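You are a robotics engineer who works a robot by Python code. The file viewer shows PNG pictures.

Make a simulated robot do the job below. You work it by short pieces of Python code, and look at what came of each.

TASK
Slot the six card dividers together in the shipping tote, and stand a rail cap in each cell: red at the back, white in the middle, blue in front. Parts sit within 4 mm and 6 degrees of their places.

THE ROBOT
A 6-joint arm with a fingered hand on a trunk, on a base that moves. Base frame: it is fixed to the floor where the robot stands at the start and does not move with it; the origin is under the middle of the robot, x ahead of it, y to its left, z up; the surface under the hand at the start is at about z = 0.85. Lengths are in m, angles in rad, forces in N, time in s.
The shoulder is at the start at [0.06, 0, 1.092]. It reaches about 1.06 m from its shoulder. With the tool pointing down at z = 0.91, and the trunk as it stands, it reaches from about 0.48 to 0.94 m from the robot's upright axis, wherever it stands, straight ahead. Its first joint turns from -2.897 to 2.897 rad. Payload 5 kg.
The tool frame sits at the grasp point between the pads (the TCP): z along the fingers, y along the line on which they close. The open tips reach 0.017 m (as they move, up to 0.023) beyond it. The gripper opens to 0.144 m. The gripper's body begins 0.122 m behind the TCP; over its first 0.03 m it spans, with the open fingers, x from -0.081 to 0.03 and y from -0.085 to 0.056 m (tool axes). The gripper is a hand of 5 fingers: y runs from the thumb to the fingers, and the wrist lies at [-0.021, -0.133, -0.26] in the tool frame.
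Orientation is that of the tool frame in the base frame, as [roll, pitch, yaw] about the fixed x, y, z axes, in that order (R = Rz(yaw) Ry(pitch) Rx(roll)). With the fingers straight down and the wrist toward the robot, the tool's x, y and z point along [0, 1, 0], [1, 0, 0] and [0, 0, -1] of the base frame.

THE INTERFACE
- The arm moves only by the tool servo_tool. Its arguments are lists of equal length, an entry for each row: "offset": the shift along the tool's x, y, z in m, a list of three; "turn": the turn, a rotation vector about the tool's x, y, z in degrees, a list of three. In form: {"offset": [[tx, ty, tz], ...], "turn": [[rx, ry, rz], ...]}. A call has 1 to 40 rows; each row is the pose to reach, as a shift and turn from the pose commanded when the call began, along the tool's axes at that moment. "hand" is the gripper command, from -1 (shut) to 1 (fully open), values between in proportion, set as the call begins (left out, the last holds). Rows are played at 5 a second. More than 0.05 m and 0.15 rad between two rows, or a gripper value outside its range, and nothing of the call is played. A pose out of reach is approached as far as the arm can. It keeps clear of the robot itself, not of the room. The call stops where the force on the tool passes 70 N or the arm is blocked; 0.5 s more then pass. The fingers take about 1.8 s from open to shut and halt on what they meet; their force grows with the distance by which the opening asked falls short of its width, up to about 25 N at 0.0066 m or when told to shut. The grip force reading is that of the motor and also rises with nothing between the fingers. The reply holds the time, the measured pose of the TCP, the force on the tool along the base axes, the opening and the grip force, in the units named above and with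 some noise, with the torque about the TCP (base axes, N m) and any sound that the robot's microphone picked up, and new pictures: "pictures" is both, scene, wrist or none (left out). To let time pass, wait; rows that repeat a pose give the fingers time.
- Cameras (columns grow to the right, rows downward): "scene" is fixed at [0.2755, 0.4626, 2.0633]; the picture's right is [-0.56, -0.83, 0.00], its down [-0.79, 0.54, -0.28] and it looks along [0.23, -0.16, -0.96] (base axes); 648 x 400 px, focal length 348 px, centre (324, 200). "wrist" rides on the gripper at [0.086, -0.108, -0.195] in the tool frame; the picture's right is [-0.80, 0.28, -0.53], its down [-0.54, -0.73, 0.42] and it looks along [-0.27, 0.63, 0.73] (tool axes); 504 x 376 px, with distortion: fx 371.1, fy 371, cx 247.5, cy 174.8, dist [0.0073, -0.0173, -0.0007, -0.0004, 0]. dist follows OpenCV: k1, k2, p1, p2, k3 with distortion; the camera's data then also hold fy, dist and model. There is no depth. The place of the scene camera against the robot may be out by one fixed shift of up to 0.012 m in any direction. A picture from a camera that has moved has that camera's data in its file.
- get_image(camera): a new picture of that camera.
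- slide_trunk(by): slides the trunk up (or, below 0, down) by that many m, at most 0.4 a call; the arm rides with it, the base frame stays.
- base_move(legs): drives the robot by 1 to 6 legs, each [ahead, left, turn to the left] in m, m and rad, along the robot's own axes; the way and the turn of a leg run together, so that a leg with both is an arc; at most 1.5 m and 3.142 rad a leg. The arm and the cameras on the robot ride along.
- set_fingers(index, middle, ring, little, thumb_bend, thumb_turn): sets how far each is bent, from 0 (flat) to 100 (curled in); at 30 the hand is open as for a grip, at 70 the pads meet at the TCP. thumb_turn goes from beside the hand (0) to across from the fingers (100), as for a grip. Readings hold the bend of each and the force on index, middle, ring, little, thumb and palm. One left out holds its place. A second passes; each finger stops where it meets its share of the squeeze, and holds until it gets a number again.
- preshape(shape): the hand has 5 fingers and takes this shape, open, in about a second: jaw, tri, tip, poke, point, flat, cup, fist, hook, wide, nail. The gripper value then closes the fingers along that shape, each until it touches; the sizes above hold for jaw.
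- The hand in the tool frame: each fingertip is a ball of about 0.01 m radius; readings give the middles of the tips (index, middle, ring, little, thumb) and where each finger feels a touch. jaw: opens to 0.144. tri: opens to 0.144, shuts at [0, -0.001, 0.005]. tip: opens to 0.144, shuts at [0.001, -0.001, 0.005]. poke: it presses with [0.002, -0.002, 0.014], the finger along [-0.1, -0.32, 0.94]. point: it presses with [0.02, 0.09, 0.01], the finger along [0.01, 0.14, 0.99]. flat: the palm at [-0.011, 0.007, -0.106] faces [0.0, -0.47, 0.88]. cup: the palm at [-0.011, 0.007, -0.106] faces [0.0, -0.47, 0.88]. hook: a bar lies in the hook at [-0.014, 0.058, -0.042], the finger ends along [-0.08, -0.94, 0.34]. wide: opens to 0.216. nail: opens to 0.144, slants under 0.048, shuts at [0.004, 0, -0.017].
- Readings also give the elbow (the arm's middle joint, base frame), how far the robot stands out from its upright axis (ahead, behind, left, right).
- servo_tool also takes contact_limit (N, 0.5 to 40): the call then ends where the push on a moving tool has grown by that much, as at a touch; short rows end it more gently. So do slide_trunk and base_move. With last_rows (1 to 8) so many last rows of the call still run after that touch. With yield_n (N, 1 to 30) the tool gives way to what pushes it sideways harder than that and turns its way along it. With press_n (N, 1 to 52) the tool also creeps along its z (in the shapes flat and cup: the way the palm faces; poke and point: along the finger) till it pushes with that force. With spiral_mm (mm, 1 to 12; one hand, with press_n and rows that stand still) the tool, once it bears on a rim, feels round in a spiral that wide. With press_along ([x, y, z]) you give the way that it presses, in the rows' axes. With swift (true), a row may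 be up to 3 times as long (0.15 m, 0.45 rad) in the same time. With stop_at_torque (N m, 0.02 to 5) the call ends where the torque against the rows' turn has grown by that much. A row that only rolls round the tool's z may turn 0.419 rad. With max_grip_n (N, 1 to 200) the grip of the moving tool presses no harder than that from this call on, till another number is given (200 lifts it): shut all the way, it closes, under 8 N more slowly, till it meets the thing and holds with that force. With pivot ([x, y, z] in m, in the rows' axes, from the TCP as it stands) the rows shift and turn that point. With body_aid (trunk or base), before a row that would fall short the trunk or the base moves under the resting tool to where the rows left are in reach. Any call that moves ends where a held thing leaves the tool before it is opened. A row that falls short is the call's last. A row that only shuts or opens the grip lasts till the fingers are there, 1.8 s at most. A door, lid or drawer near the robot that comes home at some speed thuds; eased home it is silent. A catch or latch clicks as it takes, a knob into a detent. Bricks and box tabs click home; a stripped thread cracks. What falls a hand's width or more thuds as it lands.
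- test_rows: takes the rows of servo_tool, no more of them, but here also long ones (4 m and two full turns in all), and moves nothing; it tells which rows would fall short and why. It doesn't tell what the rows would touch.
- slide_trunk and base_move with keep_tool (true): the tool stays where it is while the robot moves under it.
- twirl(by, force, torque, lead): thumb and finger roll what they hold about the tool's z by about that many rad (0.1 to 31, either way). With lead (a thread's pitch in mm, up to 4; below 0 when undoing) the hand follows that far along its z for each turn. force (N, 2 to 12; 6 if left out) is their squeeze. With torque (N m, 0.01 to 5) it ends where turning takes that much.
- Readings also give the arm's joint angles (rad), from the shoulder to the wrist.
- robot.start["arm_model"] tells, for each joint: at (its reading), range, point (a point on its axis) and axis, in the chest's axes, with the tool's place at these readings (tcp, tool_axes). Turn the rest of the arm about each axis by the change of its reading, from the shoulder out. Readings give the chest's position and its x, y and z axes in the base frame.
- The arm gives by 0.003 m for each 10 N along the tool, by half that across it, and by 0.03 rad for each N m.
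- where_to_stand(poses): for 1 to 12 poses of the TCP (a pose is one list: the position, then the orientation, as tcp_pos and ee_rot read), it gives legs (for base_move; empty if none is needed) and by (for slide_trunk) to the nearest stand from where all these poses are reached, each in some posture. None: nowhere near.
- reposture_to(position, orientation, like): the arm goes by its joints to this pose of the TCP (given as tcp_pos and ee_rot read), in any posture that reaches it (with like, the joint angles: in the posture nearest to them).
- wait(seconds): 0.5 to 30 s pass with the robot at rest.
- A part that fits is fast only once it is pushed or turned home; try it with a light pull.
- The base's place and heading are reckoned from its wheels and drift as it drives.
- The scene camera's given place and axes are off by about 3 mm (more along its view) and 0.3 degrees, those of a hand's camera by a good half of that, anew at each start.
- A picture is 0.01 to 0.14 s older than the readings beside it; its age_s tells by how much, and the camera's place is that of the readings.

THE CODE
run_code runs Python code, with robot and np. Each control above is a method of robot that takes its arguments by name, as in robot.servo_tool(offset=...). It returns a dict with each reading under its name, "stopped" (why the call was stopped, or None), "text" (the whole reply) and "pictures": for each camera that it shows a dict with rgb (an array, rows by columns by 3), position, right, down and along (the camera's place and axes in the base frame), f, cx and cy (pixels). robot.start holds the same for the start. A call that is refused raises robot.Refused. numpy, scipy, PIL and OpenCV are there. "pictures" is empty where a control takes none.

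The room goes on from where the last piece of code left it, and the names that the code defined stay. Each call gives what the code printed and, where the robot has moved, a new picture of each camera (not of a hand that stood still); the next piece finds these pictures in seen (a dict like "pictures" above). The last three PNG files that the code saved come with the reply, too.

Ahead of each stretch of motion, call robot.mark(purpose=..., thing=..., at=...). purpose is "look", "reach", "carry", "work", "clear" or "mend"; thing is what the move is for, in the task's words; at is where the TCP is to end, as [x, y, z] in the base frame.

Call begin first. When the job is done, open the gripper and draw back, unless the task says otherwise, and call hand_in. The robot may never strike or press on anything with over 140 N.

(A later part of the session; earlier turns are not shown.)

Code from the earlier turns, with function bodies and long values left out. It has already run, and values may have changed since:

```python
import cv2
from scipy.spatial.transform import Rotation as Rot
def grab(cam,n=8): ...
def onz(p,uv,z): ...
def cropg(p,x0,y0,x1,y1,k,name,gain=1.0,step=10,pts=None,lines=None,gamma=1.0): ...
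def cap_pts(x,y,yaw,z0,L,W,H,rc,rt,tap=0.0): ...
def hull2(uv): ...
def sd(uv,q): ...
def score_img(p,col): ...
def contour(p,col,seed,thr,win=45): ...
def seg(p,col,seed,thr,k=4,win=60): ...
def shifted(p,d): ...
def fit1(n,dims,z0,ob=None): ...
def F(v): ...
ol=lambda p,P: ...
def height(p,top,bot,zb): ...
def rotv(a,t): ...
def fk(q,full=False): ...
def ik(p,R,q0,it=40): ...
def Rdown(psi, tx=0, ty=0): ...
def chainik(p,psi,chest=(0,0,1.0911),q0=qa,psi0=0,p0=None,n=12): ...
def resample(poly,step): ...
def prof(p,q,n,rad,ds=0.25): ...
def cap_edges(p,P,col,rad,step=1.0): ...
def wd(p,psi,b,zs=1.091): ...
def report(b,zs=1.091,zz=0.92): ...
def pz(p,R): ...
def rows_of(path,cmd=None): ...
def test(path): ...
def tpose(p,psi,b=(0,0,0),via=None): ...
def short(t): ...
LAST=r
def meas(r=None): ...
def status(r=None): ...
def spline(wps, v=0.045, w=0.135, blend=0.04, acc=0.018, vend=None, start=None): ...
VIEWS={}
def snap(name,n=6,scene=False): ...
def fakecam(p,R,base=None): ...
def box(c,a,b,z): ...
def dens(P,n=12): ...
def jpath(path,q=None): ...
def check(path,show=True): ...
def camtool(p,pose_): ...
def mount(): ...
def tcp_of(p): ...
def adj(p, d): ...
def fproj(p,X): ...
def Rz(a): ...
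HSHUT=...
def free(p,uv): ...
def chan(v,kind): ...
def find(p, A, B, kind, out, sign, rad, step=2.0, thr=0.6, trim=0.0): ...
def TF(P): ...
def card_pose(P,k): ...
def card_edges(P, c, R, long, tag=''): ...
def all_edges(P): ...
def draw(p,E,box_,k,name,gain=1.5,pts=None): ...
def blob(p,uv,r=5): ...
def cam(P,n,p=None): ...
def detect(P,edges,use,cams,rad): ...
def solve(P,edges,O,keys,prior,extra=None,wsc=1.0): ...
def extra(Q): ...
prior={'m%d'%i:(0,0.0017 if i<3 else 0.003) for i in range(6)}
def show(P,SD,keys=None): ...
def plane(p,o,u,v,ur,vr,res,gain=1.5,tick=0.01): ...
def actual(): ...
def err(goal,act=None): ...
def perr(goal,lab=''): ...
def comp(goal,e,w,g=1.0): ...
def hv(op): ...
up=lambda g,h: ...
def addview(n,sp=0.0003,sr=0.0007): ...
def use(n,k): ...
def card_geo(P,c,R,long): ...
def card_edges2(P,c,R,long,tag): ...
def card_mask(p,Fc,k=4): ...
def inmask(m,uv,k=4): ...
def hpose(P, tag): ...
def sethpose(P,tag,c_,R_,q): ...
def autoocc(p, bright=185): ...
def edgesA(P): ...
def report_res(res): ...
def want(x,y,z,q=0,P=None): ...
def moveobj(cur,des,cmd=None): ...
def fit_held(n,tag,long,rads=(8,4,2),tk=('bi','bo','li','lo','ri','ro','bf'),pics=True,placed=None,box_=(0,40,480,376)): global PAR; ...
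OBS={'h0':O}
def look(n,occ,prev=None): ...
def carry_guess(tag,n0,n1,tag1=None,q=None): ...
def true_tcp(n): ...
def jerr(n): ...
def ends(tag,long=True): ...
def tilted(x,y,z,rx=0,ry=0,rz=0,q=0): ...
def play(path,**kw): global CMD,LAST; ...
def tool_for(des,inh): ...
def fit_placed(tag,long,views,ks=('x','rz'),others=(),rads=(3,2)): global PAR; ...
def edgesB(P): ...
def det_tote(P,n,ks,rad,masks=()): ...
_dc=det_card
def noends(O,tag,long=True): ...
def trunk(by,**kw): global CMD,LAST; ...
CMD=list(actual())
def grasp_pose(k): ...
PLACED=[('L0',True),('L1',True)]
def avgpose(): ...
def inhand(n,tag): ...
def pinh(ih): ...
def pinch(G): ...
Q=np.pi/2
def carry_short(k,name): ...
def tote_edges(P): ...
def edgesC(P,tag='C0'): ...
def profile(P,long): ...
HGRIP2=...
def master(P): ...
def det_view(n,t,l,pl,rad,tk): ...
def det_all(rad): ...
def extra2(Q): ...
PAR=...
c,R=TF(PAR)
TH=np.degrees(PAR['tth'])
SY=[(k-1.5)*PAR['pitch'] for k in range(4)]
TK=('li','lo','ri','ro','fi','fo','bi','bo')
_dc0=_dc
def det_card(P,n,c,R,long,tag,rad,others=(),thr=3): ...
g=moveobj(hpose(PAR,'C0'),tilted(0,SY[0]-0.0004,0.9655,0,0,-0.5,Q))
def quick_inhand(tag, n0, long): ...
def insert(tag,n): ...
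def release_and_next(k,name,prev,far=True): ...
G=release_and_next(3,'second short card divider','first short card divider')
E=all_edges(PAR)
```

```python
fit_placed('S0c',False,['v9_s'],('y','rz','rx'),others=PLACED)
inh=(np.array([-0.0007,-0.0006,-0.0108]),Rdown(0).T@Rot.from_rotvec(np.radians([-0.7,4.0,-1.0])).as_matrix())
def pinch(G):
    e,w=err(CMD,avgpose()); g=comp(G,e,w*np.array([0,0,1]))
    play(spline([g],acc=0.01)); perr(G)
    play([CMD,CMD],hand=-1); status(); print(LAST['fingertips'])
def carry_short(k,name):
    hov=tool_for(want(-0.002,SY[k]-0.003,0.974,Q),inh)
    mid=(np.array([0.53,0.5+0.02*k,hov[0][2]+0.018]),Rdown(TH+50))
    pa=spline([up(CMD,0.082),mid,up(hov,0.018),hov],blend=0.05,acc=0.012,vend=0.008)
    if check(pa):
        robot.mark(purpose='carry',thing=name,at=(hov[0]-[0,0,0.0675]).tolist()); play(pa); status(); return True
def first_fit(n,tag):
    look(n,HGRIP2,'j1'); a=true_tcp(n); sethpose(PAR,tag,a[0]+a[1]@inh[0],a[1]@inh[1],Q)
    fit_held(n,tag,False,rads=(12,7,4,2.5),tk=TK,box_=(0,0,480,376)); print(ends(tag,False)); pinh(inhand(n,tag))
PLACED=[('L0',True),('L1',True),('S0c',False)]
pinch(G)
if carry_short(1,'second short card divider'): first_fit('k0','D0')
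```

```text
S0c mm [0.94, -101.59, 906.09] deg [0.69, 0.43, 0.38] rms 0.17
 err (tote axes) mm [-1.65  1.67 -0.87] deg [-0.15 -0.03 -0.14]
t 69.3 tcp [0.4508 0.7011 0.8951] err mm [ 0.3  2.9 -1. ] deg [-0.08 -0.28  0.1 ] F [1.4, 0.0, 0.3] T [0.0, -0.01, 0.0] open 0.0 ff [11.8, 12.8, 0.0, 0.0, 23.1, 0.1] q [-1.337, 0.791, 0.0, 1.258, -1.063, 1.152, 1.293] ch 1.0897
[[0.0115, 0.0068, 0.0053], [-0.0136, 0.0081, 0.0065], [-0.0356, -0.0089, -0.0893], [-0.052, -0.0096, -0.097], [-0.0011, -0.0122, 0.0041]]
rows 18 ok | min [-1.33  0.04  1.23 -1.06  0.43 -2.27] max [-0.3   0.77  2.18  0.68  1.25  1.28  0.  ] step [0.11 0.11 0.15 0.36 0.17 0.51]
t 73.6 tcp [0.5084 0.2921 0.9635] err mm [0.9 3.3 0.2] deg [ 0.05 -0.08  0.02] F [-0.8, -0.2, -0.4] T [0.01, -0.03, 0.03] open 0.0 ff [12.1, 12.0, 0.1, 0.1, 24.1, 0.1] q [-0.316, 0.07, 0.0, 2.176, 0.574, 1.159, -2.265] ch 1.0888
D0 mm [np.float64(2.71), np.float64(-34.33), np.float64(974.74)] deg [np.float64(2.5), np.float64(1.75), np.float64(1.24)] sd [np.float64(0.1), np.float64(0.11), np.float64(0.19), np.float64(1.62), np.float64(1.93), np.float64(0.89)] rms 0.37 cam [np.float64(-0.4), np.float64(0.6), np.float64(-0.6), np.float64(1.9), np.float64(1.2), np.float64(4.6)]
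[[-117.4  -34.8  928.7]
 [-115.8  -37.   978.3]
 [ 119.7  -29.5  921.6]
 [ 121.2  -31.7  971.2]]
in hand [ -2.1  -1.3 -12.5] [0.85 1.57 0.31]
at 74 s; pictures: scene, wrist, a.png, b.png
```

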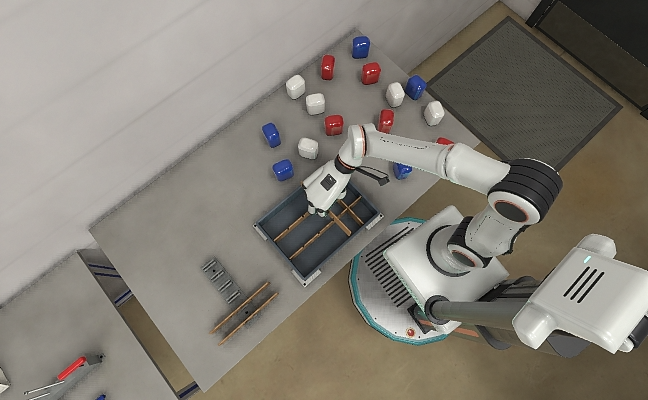

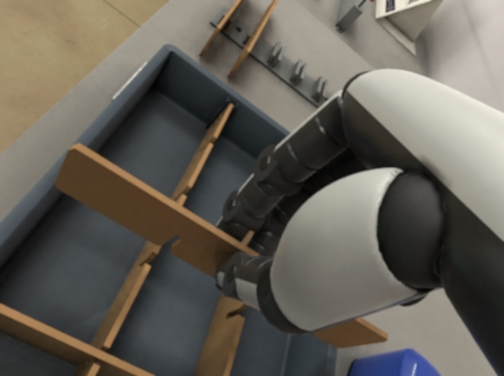

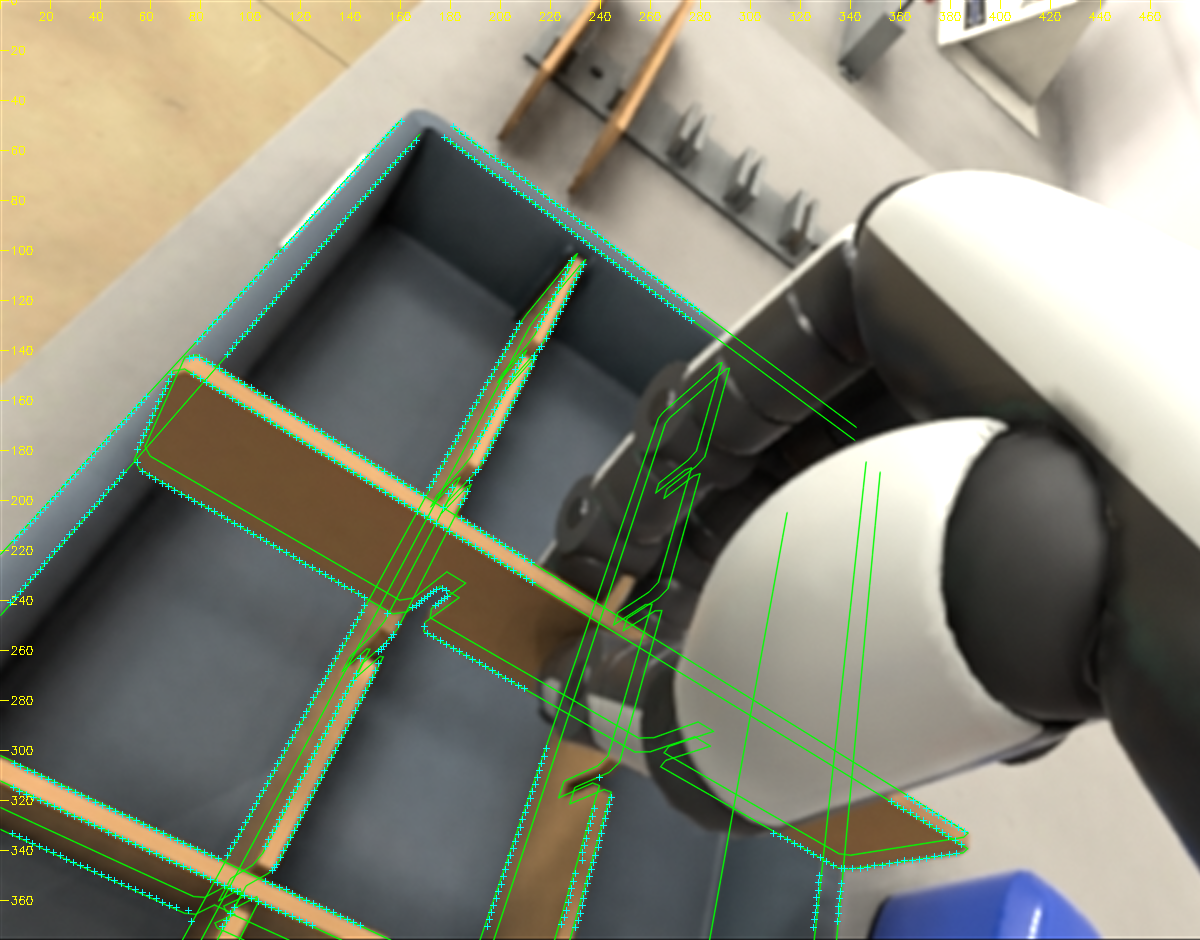

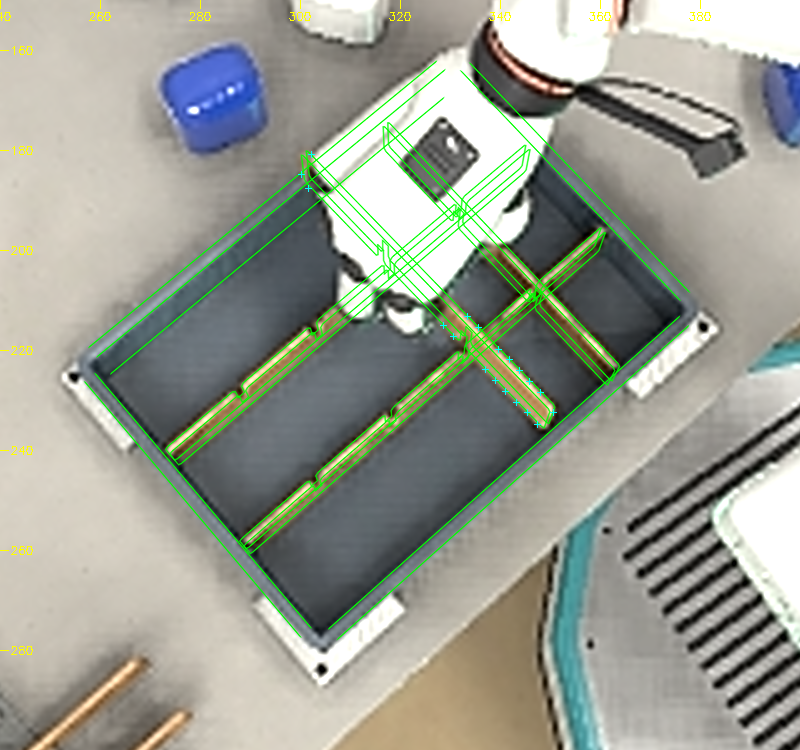

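```python
PAR['L1y']=-0.001
def square_and_insert(k,n0,t0,n1,t1):
    g=moveobj(hpose(PAR,t0),tilted(0,SY[k]-0.0011,0.9655,0,0,0,Q))
    play(spline([g],acc=0.005)); status()
    look(n1,HGRIP2,n0); carry_guess(t0,n0,n1,t1); fit_held(n1,t1,False,rads=(7,4,2.5),tk=TK,box_=(0,0,480,376)); e=ends(t1,False); print(e)
    xb=(e[0,0]+e[2,0])/2; yb=(e[0,1]+e[2,1])/2-(SY[k]*1e3-1.1)
    ok=abs(xb)<1.6 and abs(yb)<1.6 and max(abs(PAR[t1+'r'+s]) for s in 'xyz')<np.radians(1.3)
    print('xb,yb',round(xb,2),round(yb,2),ok)
    return ok and insert(t1,n1)
def seated(n0,t0,n1,t1):
    look(n1,HGRIP2,n0); carry_guess(t0,n0,n1,t1); fit_held(n1,t1,False,rads=(5,3,2),tk=TK,box_=(0,0,480,376)); print(ends(t1,False))
if square_and_insert(1,'k0','D0','k1','D1'): seated('k1','D1','k2','D2')
```

```text
t 74.5 tcp [0.5045 0.2902 0.9535] err mm [-0.7  2.3 -0.4] deg [ 0.28 -0.1   0.06] F [-0.3, 0.1, 0.0] T [-0.01, 0.01, -0.02] open 0.0 ff [12.1, 11.9, 0.0, 0.0, 24.2, 0.0] q [-0.344, 0.045, 0.0, 2.215, 0.59, 1.068, -2.218] ch 1.0888
D1 mm [np.float64(-0.5), np.float64(-35.22), np.float64(966.29)] deg [np.float64(0.42), np.float64(-0.09), np.float64(-0.12)] sd [np.float64(0.1), np.float64(0.13), np.float64(0.21), np.float64(1.71), np.float64(2.23), np.float64(1.1)] rms 0.4 cam [np.float64(2.4), np.float64(0.6), np.float64(-0.5), np.float64(3.1), np.float64(-2.5), np.float64(5.4)]
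[[-119.   -34.6  916.5]
 [-119.1  -35.   966.1]
 [ 118.2  -35.1  916.8]
 [ 118.1  -35.5  966.5]]
xb,yb -0.4 -0.34 True
shift px -0.15
t 76.2 tcp [0.5061 0.2902 0.9372] err mm [ 0.9  2.3 -0.7] deg [ 0.39 -0.09  0.12] F [-0.1, -0.4, 0.2] T [0.0, 0.0, 0.02] open 0.0 ff [12.1, 12.0, 0.0, 0.0, 24.0, 0.0] q [-0.344, 0.047, 0.0, 2.217, 0.593, 1.065, -2.222] ch 1.0732
t 79.5 tcp [0.5054 0.2895 0.8922] err mm [ 0.2  1.6 -0.9] deg [ 0.39 -0.09  0.12] F [-1.1, 0.2, 0.2] T [0.02, 0.01, -0.02] open 0.0 ff [11.6, 12.5, 0.0, 0.0, 24.3, 0.1] q [-0.344, 0.047, 0.0, 2.215, 0.593, 1.066, -2.222] ch 1.0295
D2 mm [np.float64(-0.04), np.float64(-35.11), np.float64(906.68)] deg [np.float64(0.21), np.float64(0.56), np.float64(0.18)] sd [np.float64(0.12), np.float64(0.16), np.float64(0.25), np.float64(1.68), np.float64(2.45), np.float64(1.28)] rms 0.54 cam [np.float64(3.2), np.float64(-0.2), np.float64(-0.5), np.float64(0.2), np.float64(-9.7), np.float64(9.7)]
[[-119.1  -35.3  858.2]
 [-118.6  -35.5  907.8]
 [ 118.1  -34.6  855.9]
 [ 118.6  -34.7  905.5]]
at 80 s; pictures: scene, wrist, a.png, b.png
```

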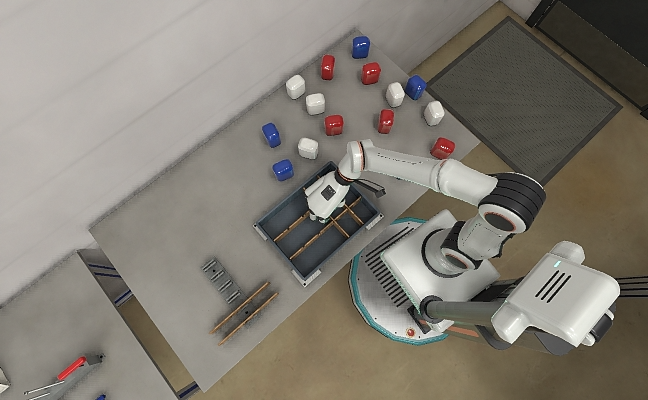

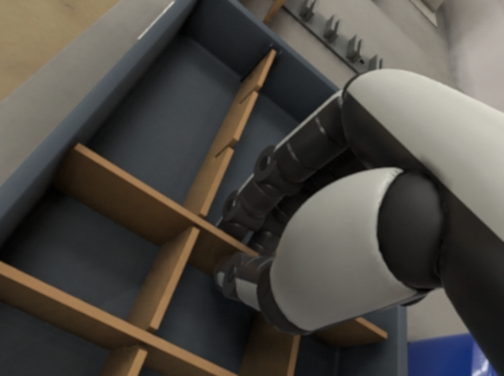

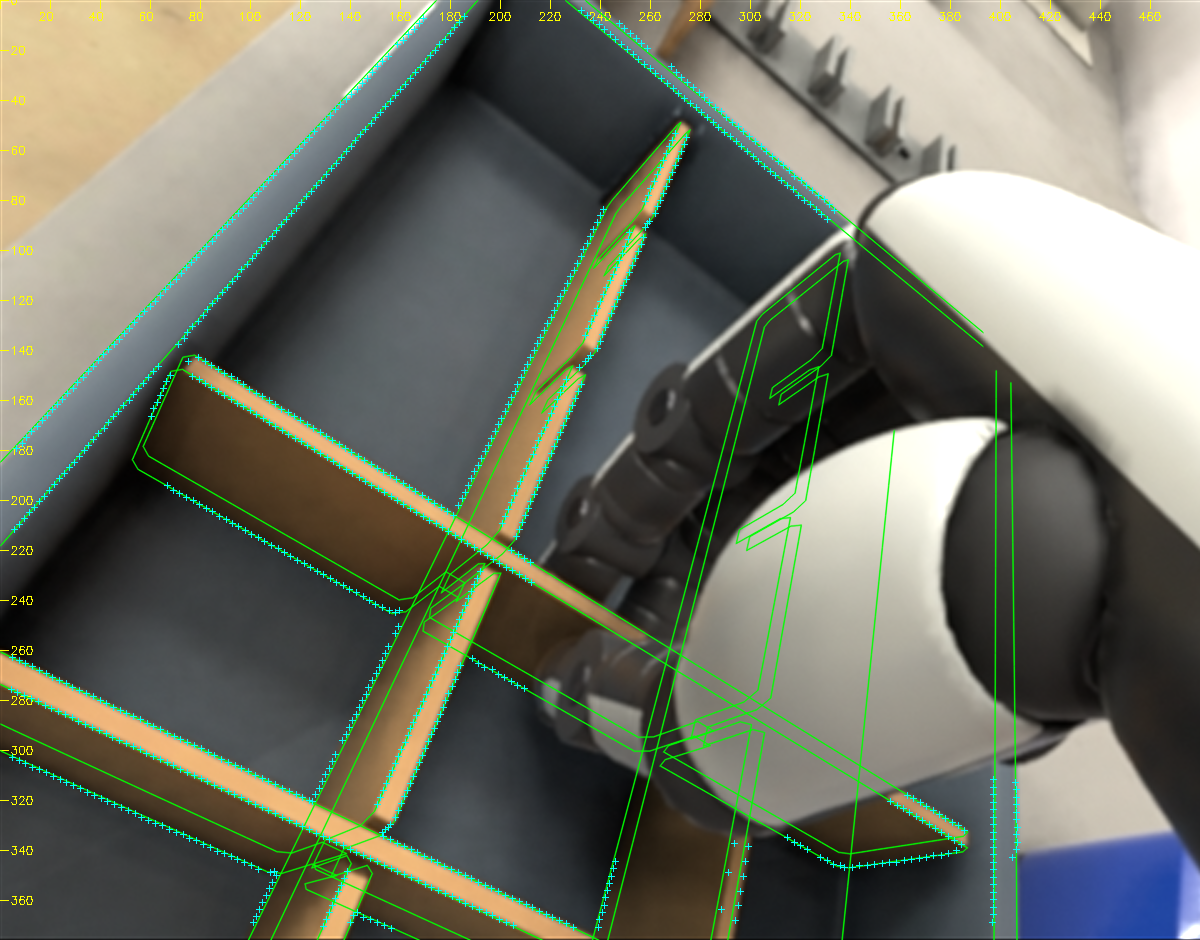

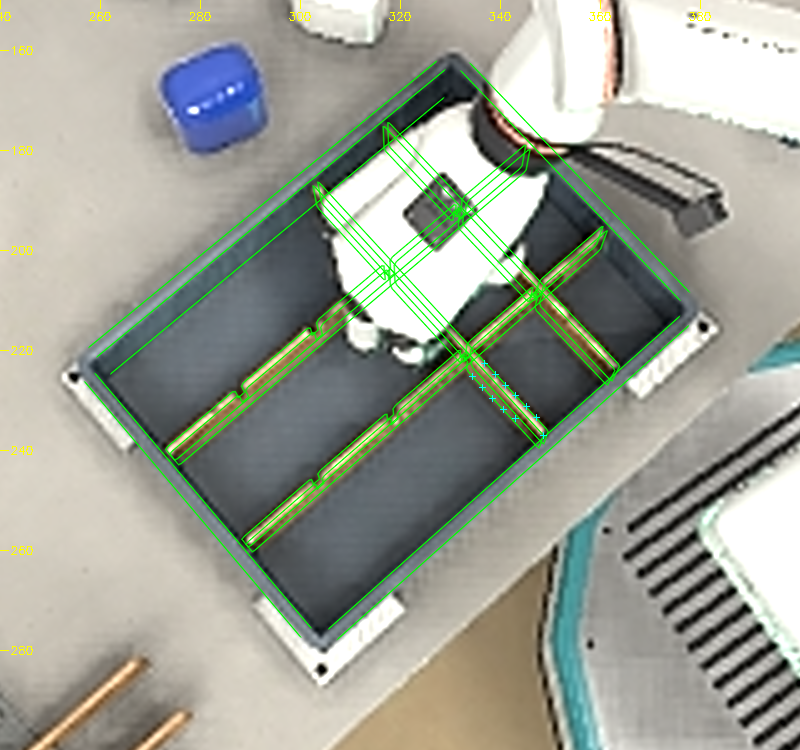

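```python
sethpose(PAR,'S1c',*tilted(0,-0.035,0.9065,0,0,0.1,Q),Q)
G=release_and_next(4,'third short card divider','second short card divider')
look('v10',HSHUT)
fit_placed('S1c',False,['v10_s'],('y','rz','rx'),others=PLACED); PLACED.append(('S1c',False))
E=all_edges(PAR); draw(cam(PAR,'v10'),{k:e for k,e in E.items() if k[:2] in('c4','c5')},(0,100,440,376),3,'a.png')
cropg(VIEWS['v10_s'],245,155,390,295,6,'b.png',gain=1.6);
```

```text
rows 15 ok | min [-1.4   0.04  1.3  -1.07  0.4  -2.13] max [-0.38  0.72  2.21  0.7   1.24  1.29  0.  ] step [0.1  0.09 0.14 0.4  0.17 0.57]
t 86.3 tcp [0.4071 0.6982 0.9264] err mm [ 0.9  3.7 -0.7] deg [-0.02 -0.33  0.08] F [0.6, -0.9, -0.1] T [0.0, -0.03, 0.0] open 0.0207 ff [0.0, 0.1, 0.1, 0.0, 0.1, 0.0] q [-1.401, 0.716, 0.0, 1.304, -1.073, 1.222, 1.299] ch 1.0893
 err (tote axes) mm [-0.57  4.6  -0.21] deg [ 0.04 -0.28 -0.09]
S1c mm [0.0, -34.75, 906.5] deg [-0.67, 0.0, 0.47] rms 0.21
at 86 s; pictures: scene, wrist, a.png, b.png
```

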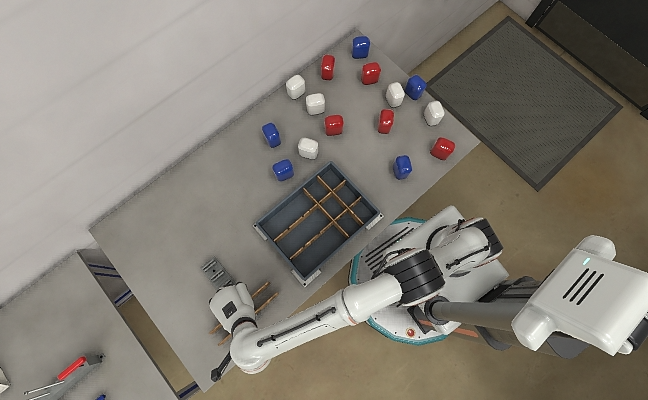

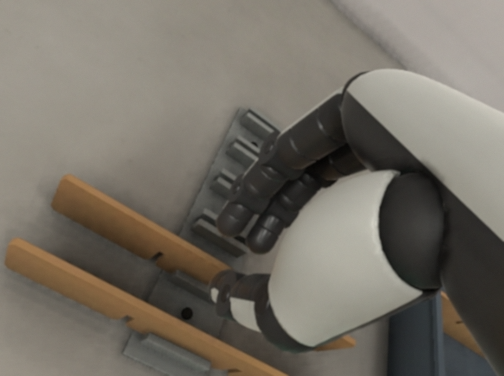

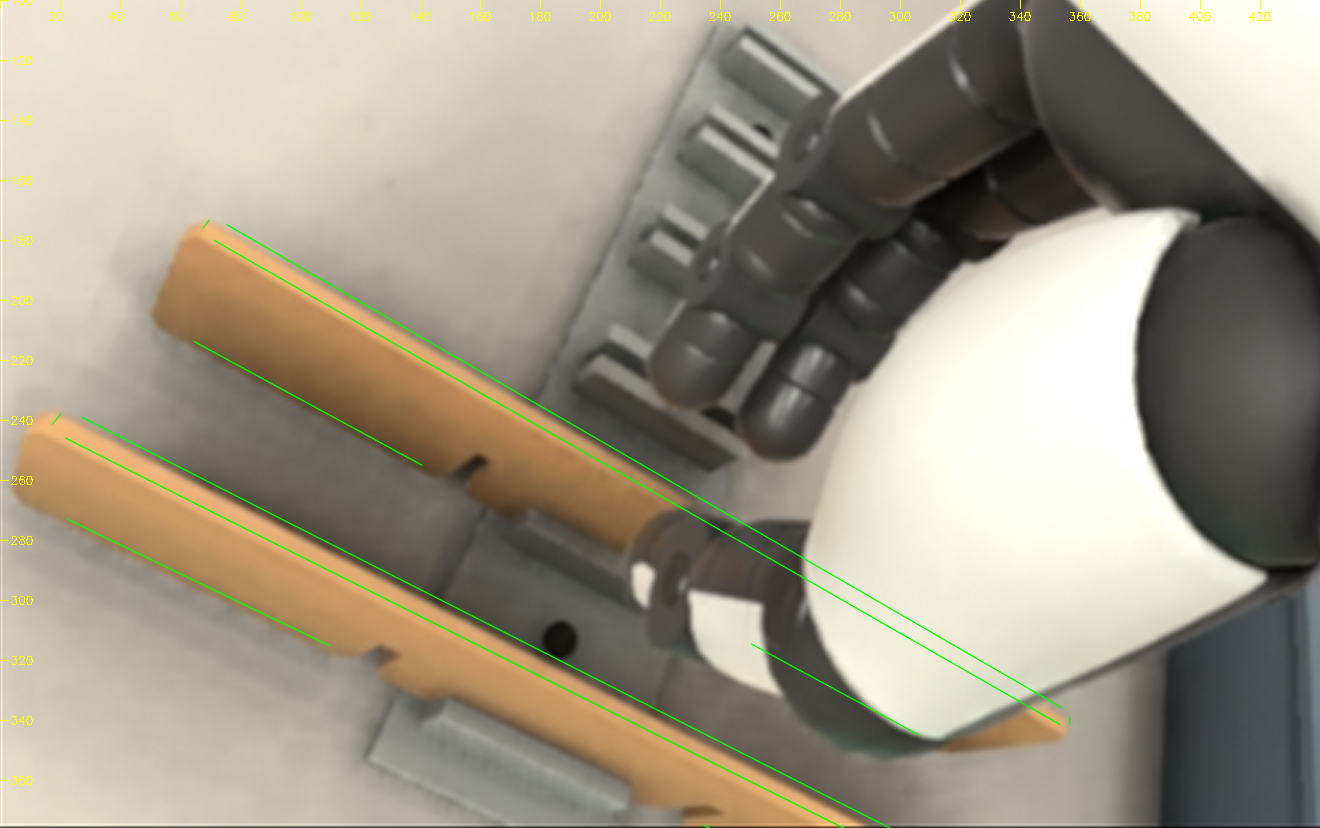

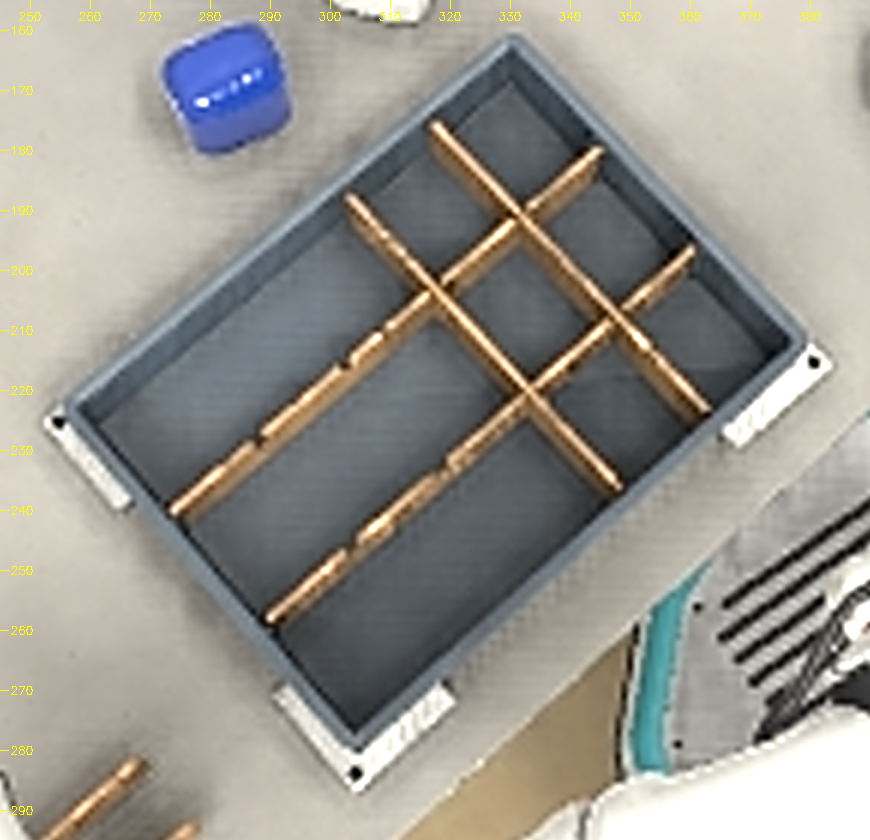

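```python
CMD=[CMD[0]+np.array([0.0002,0.0028,-0.0005]),CMD[1]]
inh=(np.array([-0.001,-0.0008,-0.0115]),Rdown(0).T@Rot.from_rotvec(np.radians([0,3.0,-0.3])).as_matrix())
def carry_short(k,name):
    hov=tool_for(want(-0.001,SY[k]-0.0012,0.974,Q),inh)
    mid=(np.array([0.52,0.5+0.025*k,hov[0][2]+0.018]),Rdown(TH+50))
    pa=spline([up(CMD,0.082),mid,up(hov,0.018),hov],blend=0.05,acc=0.012,vend=0.008)
    if check(pa):
        robot.mark(purpose='carry',thing=name,at=(hov[0]-[0,0,0.0675]).tolist()); play(pa); status(); return True
pinch(G)
if carry_short(2,'third short card divider'): first_fit('l0','E0')
```

```text
err (tote axes) mm [-0.41 -2.05 -0.35] deg [ 0.12 -0.21 -0.05]
t 88.9 tcp [0.407  0.6931 0.8957] err mm [ 0.4 -0.1 -0.3] deg [-0.02 -0.33  0.07] F [0.1, -0.5, -0.1] T [-0.03, 0.01, 0.01] open 0.0 ff [9.8, 13.3, 0.0, 0.1, 22.9, 0.0] q [-1.401, 0.737, 0.0, 1.349, -1.082, 1.161, 1.372] ch 1.0893
[[0.0116, 0.0089, 0.0066], [-0.0114, 0.009, 0.0065], [-0.0354, -0.0103, -0.0826], [-0.0513, -0.011, -0.0917], [-0.0001, -0.0102, 0.0043]]
rows 18 ok | min [-1.4   0.08  1.3  -1.07  0.44 -2.1 ] max [-0.48  0.73  2.14  0.67  1.27  1.34  0.  ] step [0.09 0.1  0.13 0.34 0.17 0.47]
t 93.2 tcp [0.5002 0.3562 0.9614] err mm [ 0.6 -0.8 -1.2] deg [-0.03 -0.11 -0.06] F [-0.2, 0.4, 1.2] T [-0.09, 0.02, 0.02] open 0.0 ff [10.6, 12.7, 0.1, 0.1, 23.2, 0.0] q [-0.48, 0.103, 0.0, 2.133, 0.639, 1.018, -2.098] ch 1.0895
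E0 mm [np.float64(1.35), np.float64(32.53), np.float64(972.91)] deg [np.float64(-0.66), np.float64(0.69), np.float64(-1.72)] sd [np.float64(0.1), np.float64(0.12), np.float64(0.19), np.float64(1.81), np.float64(1.94), np.float64(0.97)] rms 0.59 cam [np.float64(5.0), np.float64(0.8), np.float64(-0.8), np.float64(2.7), np.float64(-14.0), np.float64(10.3)]
[[-117.8   35.5  924.7]
 [-117.2   36.1  974.3]
 [ 119.3   28.4  921.9]
 [ 119.9   29.   971.5]]
in hand [  0.9   0.6 -10.2] [-0.31  3.3  -1.9 ]
at 93 s; pictures: scene, wrist, a.png, b.png
```

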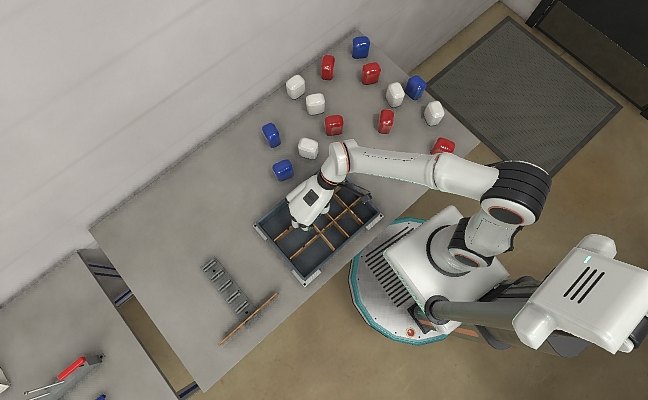

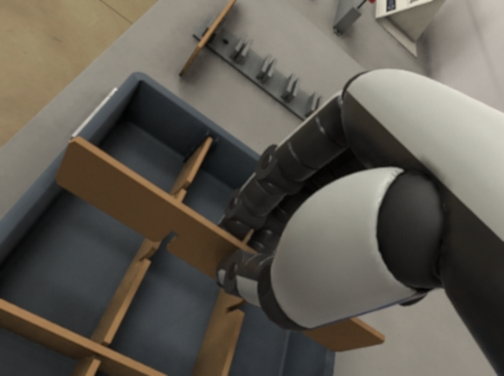

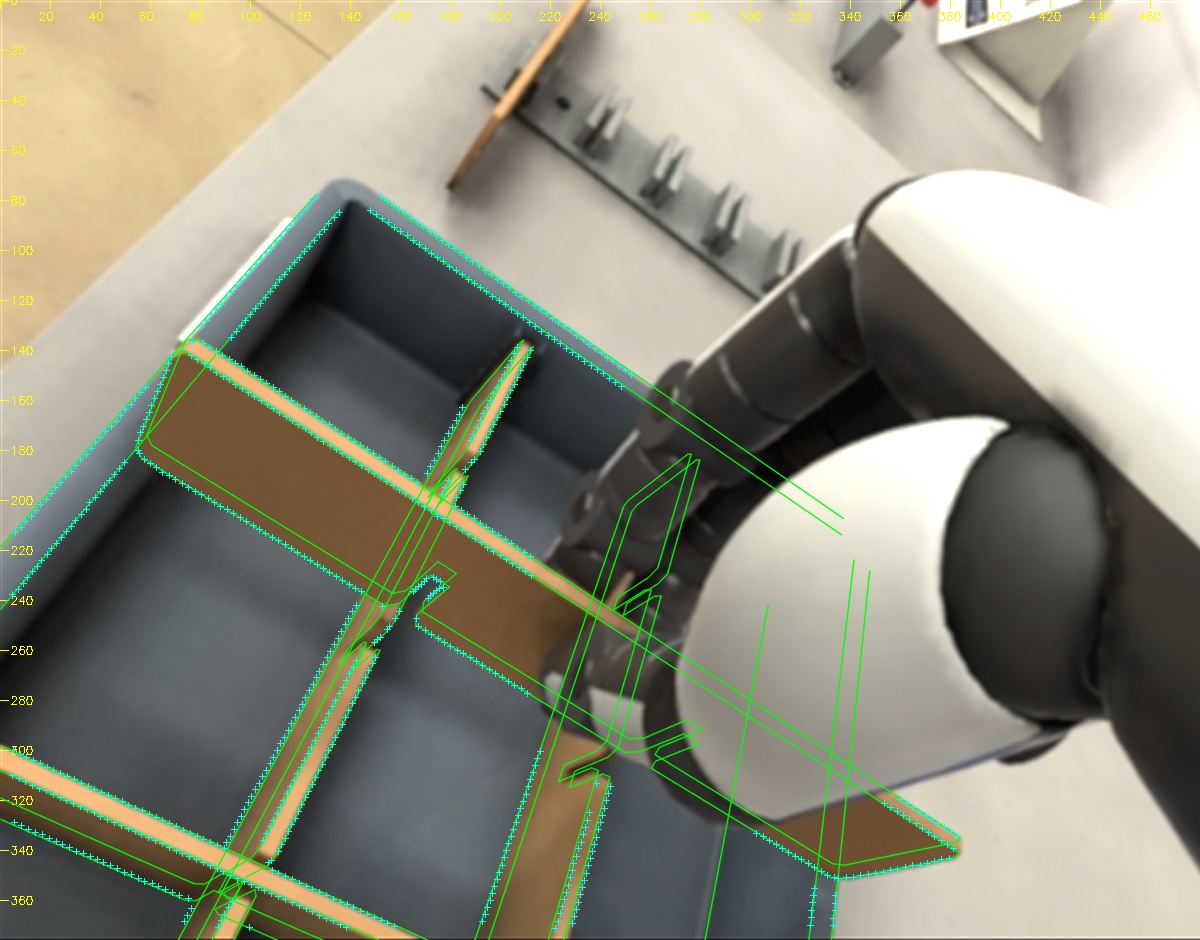

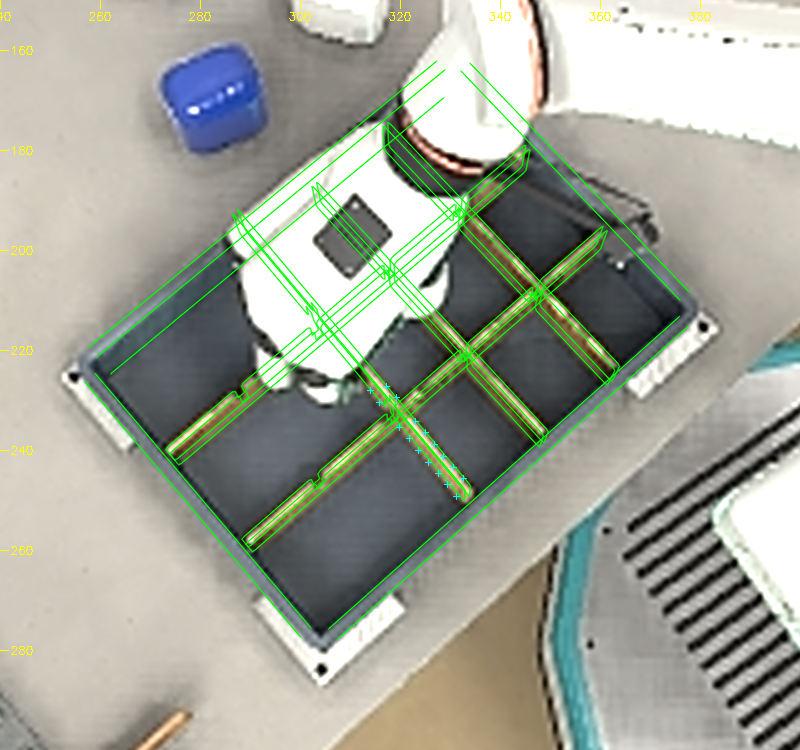

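```python
def fit_held(n,tag,long,rads=(8,4,2),tk=TK,pics=True,placed=None,box_=(0,0,480,376)):
    global PAR
    placed=PLACED if placed is None else placed
    def edges(P):
        E=tote_edges(P)
        for t,l in placed+[(tag,long)]: E.update(card_edges2(P,*hpose(P,t),l,t))
        return E
    ks=[tag+s for s in ('x','y','z','rx','ry','rz')]+['%s_%d'%(n,i) for i in range(6)]; pr=dict(prior); kp=[]
    for t,l in placed:
        for s,sg in ((('x',0.0008),('y',0.0005),('ry',0.015),('rz',0.003)) if l else (('y',0.0008),('rx',0.015),('rz',0.01))):
            kp.append(t+s); pr[t+s]=(PAR[t+s] if s in 'xy' else 0,sg)
    for j,rad in enumerate(rads):
        om=[card_mask(cam(PAR,n),card_geo(PAR,*hpose(PAR,t),l)) for t,l in placed]
        oms=[card_mask(cam(PAR,n+'_s'),card_geo(PAR,*hpose(PAR,t),l)) for t,l in placed]
        O1,m1=det_card(PAR,n,*hpose(PAR,tag),long,tag,rad,om); O2,m2=det_card(PAR,n+'_s',*hpose(PAR,tag),long,tag,min(rad,3),oms)
        O=O1+O2+det_tote(PAR,n,tk,min(rad,4.5),[m1]+om)
        md=cv2.dilate(m1,np.ones((17,17),np.uint8))
        for i,(t,l) in enumerate(placed): O+=det_card(PAR,n,*hpose(PAR,t),l,t,min(rad,4),[md]+om[:i]+om[i+1:])[0]
        PAR,SD,res=solve(PAR,edges,O,ks+(kp if j>=len(rads)-2 else []),pr,wsc=1.0)
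    f=lambda v:[float(round(x,2)) for x in v]
    print(tag,'mm',f(PAR[tag+s]*1e3 for s in 'xyz'),'deg',f(np.degrees(PAR[tag+'r'+s]) for s in 'xyz'),'sd',f(SD[k]*1e3 for k in ks[:6]),'rms',np.sqrt(np.mean(np.concatenate([r[3] for r in res])**2)).round(2),'cam',f(PAR[k]*1e3 for k in ks[6:]))
    print('   ',{k:float(round(PAR[k]*1e3,1)) for k in kp})
    OBS[n]=O
    if pics:
        draw(cam(PAR,n),edges(PAR),box_,2.5,'a.png',pts=np.vstack([o[3] for o in O if o[0]==n]))
    return hpose(PAR,tag)
fit_held('l0','E0',False,rads=(4,2.5)); print(ends('E0',False))
if square_and_insert(2,'l0','E0','l1','E1'): seated('l1','E1','l2','E2')
```

```text
E0 mm [-0.08, 33.22, 972.41] deg [-0.28, 0.04, -1.6] sd [0.17, 0.25, 0.2, 2.13, 2.22, 1.25] rms 0.2 cam [0.44, -0.16, -0.16, 3.31, -1.65, 1.82]
    {'L0x': 40.3, 'L0y': -1.1, 'L0ry': -1.8, 'L0rz': 0.9, 'L1x': -40.7, 'L1y': -1.0, 'L1ry': 1.0, 'L1rz': 0.6, 'S0cy': -101.6, 'S0crx': 0.0, 'S0crz': -0.0, 'S1cy': -34.1, 'S1crx': 5.9, 'S1crz': 7.2}
[[-118.7   36.3  922.9]
 [-118.7   36.5  972.5]
 [ 118.4   29.7  922.7]
 [ 118.5   29.9  972.3]]
t 93.9 tcp [0.5007 0.3551 0.9544] err mm [ 1.  -1.  -1.2] deg [-0.21  0.02 -0.05] F [0.0, 0.8, 0.0] T [-0.03, 0.01, 0.02] open 0.0 ff [10.6, 12.6, 0.0, 0.0, 23.2, 0.1] q [-0.473, 0.126, 0.0, 2.128, 0.644, 1.031, -2.145] ch 1.0895
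E1 mm [0.24, 32.57, 964.8] deg [-0.07, -0.06, -0.06] sd [0.16, 0.25, 0.2, 2.11, 2.24, 1.29] rms 0.23 cam [0.84, -0.72, 0.72, 0.92, 0.04, 1.61]
    {'L0x': 40.2, 'L0y': -1.1, 'L0ry': -1.9, 'L0rz': 1.2, 'L1x': -40.8, 'L1y': -0.9, 'L1ry': -0.6, 'L1rz': 0.7, 'S0cy': -101.6, 'S0crx': 0.0, 'S0crz': 0.0, 'S1cy': -34.0, 'S1crx': 6.6, 'S1crz': 7.3}
[[-118.3   32.6  915.1]
 [-118.4   32.7  964.7]
 [ 118.9   32.4  915.3]
 [ 118.8   32.5  964.9]]
xb,yb 0.3 0.19 True
shift px 0.46
t 95.4 tcp [0.5015 0.3554 0.9392] err mm [ 1.8 -0.7 -0.4] deg [-0.21  0.02 -0.05] F [-0.3, -0.5, -0.4] T [-0.02, -0.03, -0.01] open 0.0 ff [10.5, 12.8, 0.1, 0.1, 23.0, 0.1] q [-0.475, 0.126, 0.0, 2.126, 0.642, 1.031, -2.142] ch 1.0738
t 98.6 tcp [0.5025 0.3547 0.896 ] err mm [ 2.8 -1.4 -0.3] deg [-0.21  0.02 -0.05] F [0.1, -0.6, 1.0] T [0.03, 0.03, 0.0] open 0.0 ff [10.5, 12.7, 0.0, 0.1, 23.2, 0.0] q [-0.475, 0.124, 0.0, 2.126, 0.641, 1.033, -2.14] ch 1.0302
E2 mm [0.24, 32.23, 907.88] deg [-0.09, -0.07, 0.1] sd [0.16, 0.24, 0.25, 2.29, 2.79, 1.89] rms 0.22 cam [0.75, -0.04, 0.08, 0.65, -6.07, 1.76]
    {'L0x': 40.7, 'L0y': -1.1, 'L0ry': 6.5, 'L0rz': 0.7, 'L1x': -40.4, 'L1y': -1.0, 'L1ry': 3.1, 'L1rz': 1.4, 'S0cy': -101.6, 'S0crx': -0.0, 'S0crz': 0.0, 'S1cy': -34.5, 'S1crx': 4.4, 'S1crz': 7.0}
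[[-118.3   31.9  858.1]
 [-118.4   32.   907.7]
 [ 118.9   32.4  858.4]
 [ 118.9   32.4  908. ]]
at 99 s; pictures: scene, wrist, a.png
```

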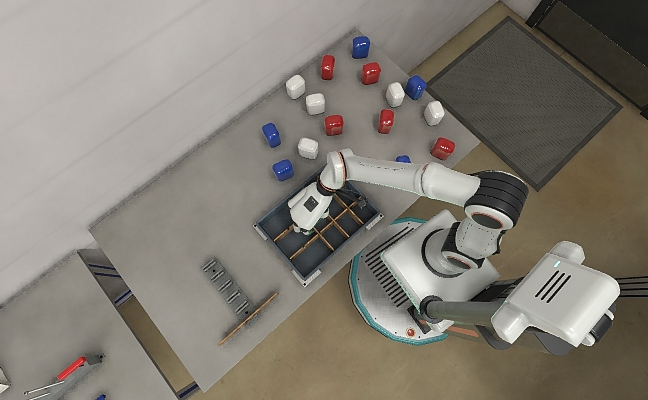

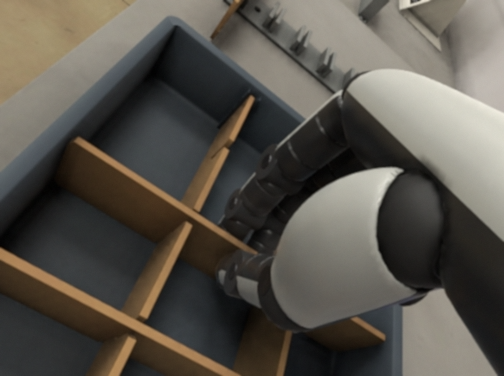

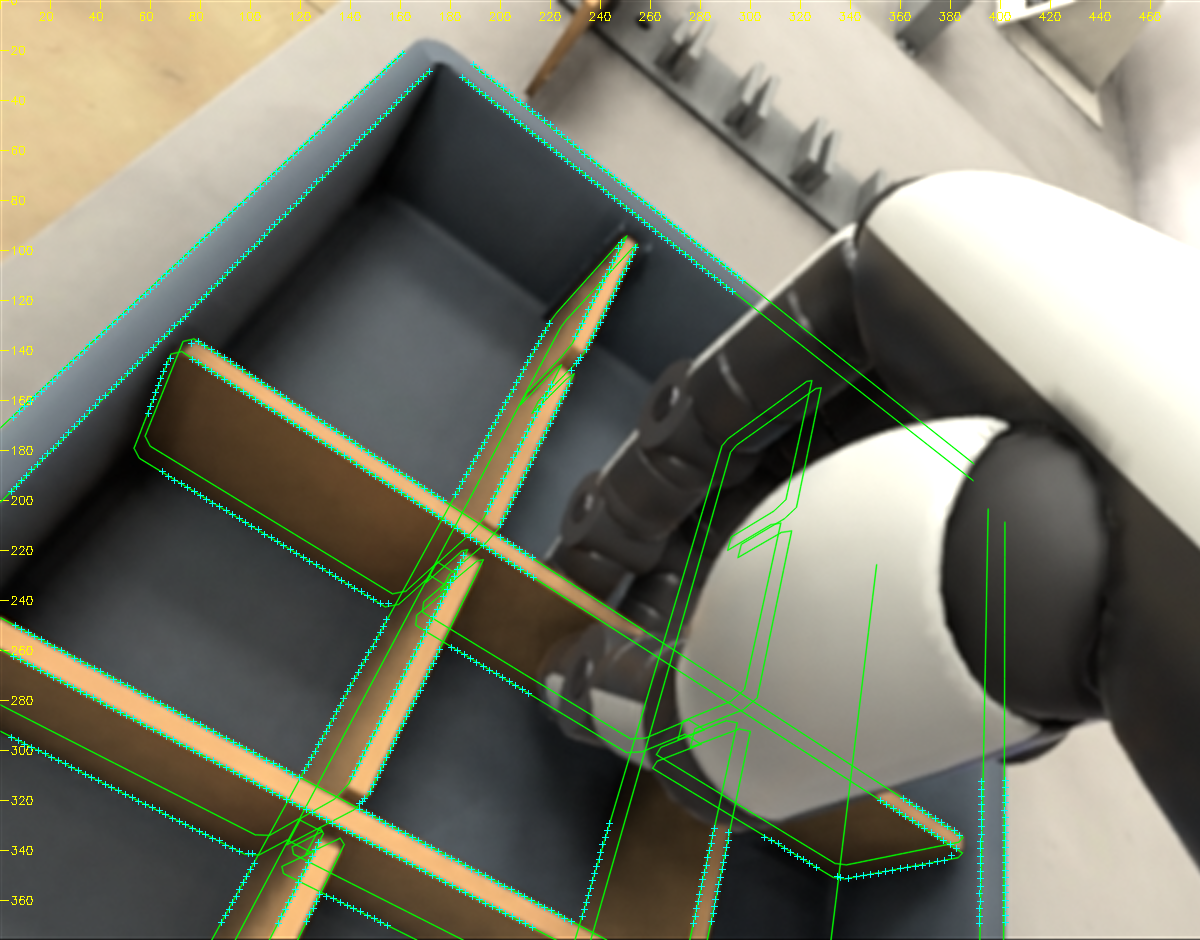

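```python
sethpose(PAR,'S2c',*tilted(0,0.0323,0.9065,0,0,0.1,Q),Q)
G=release_and_next(5,'last short card divider','third short card divider')
look('v11',HSHUT)
fit_placed('S2c',False,['v11_s'],('y','rz','rx'),others=PLACED); PLACED=[('L0',True),('L1',True),('S2c',False)]
E=all_edges(PAR); draw(cam(PAR,'v11'),{k:e for k,e in E.items() if k[:2] in('c5',)},(0,100,440,376),2,'a.png')
cropg(VIEWS['v11_s'],245,155,390,295,6,'b.png',gain=1.6);
```

```text
rows 15 ok | min [-1.47  0.11  1.37 -1.08  0.39 -2.07] max [-0.5   0.68  2.13  0.72  1.26  1.36  0.  ] step [0.12 0.09 0.13 0.41 0.18 0.59]
t 105.1 tcp [0.3616 0.6875 0.9263] err mm [-0.1 -0.5 -0.8] deg [ 0.06 -0.03 -0.21] F [-0.9, 0.4, 0.4] T [-0.02, 0.0, 0.0] open 0.0221 ff [0.0, 0.0, 0.0, 0.0, 0.0, 0.0] q [-1.468, 0.674, 0.0, 1.375, -1.082, 1.246, 1.361] ch 1.0908
 err (tote axes) mm [0.05 0.61 0.64] deg [ 0.1   0.02 -0.26]
S2c mm [-0.0, 32.06, 906.5] deg [-0.24, 0.0, 0.67] rms 0.17
at 105 s; pictures: scene, wrist, a.png, b.png
```

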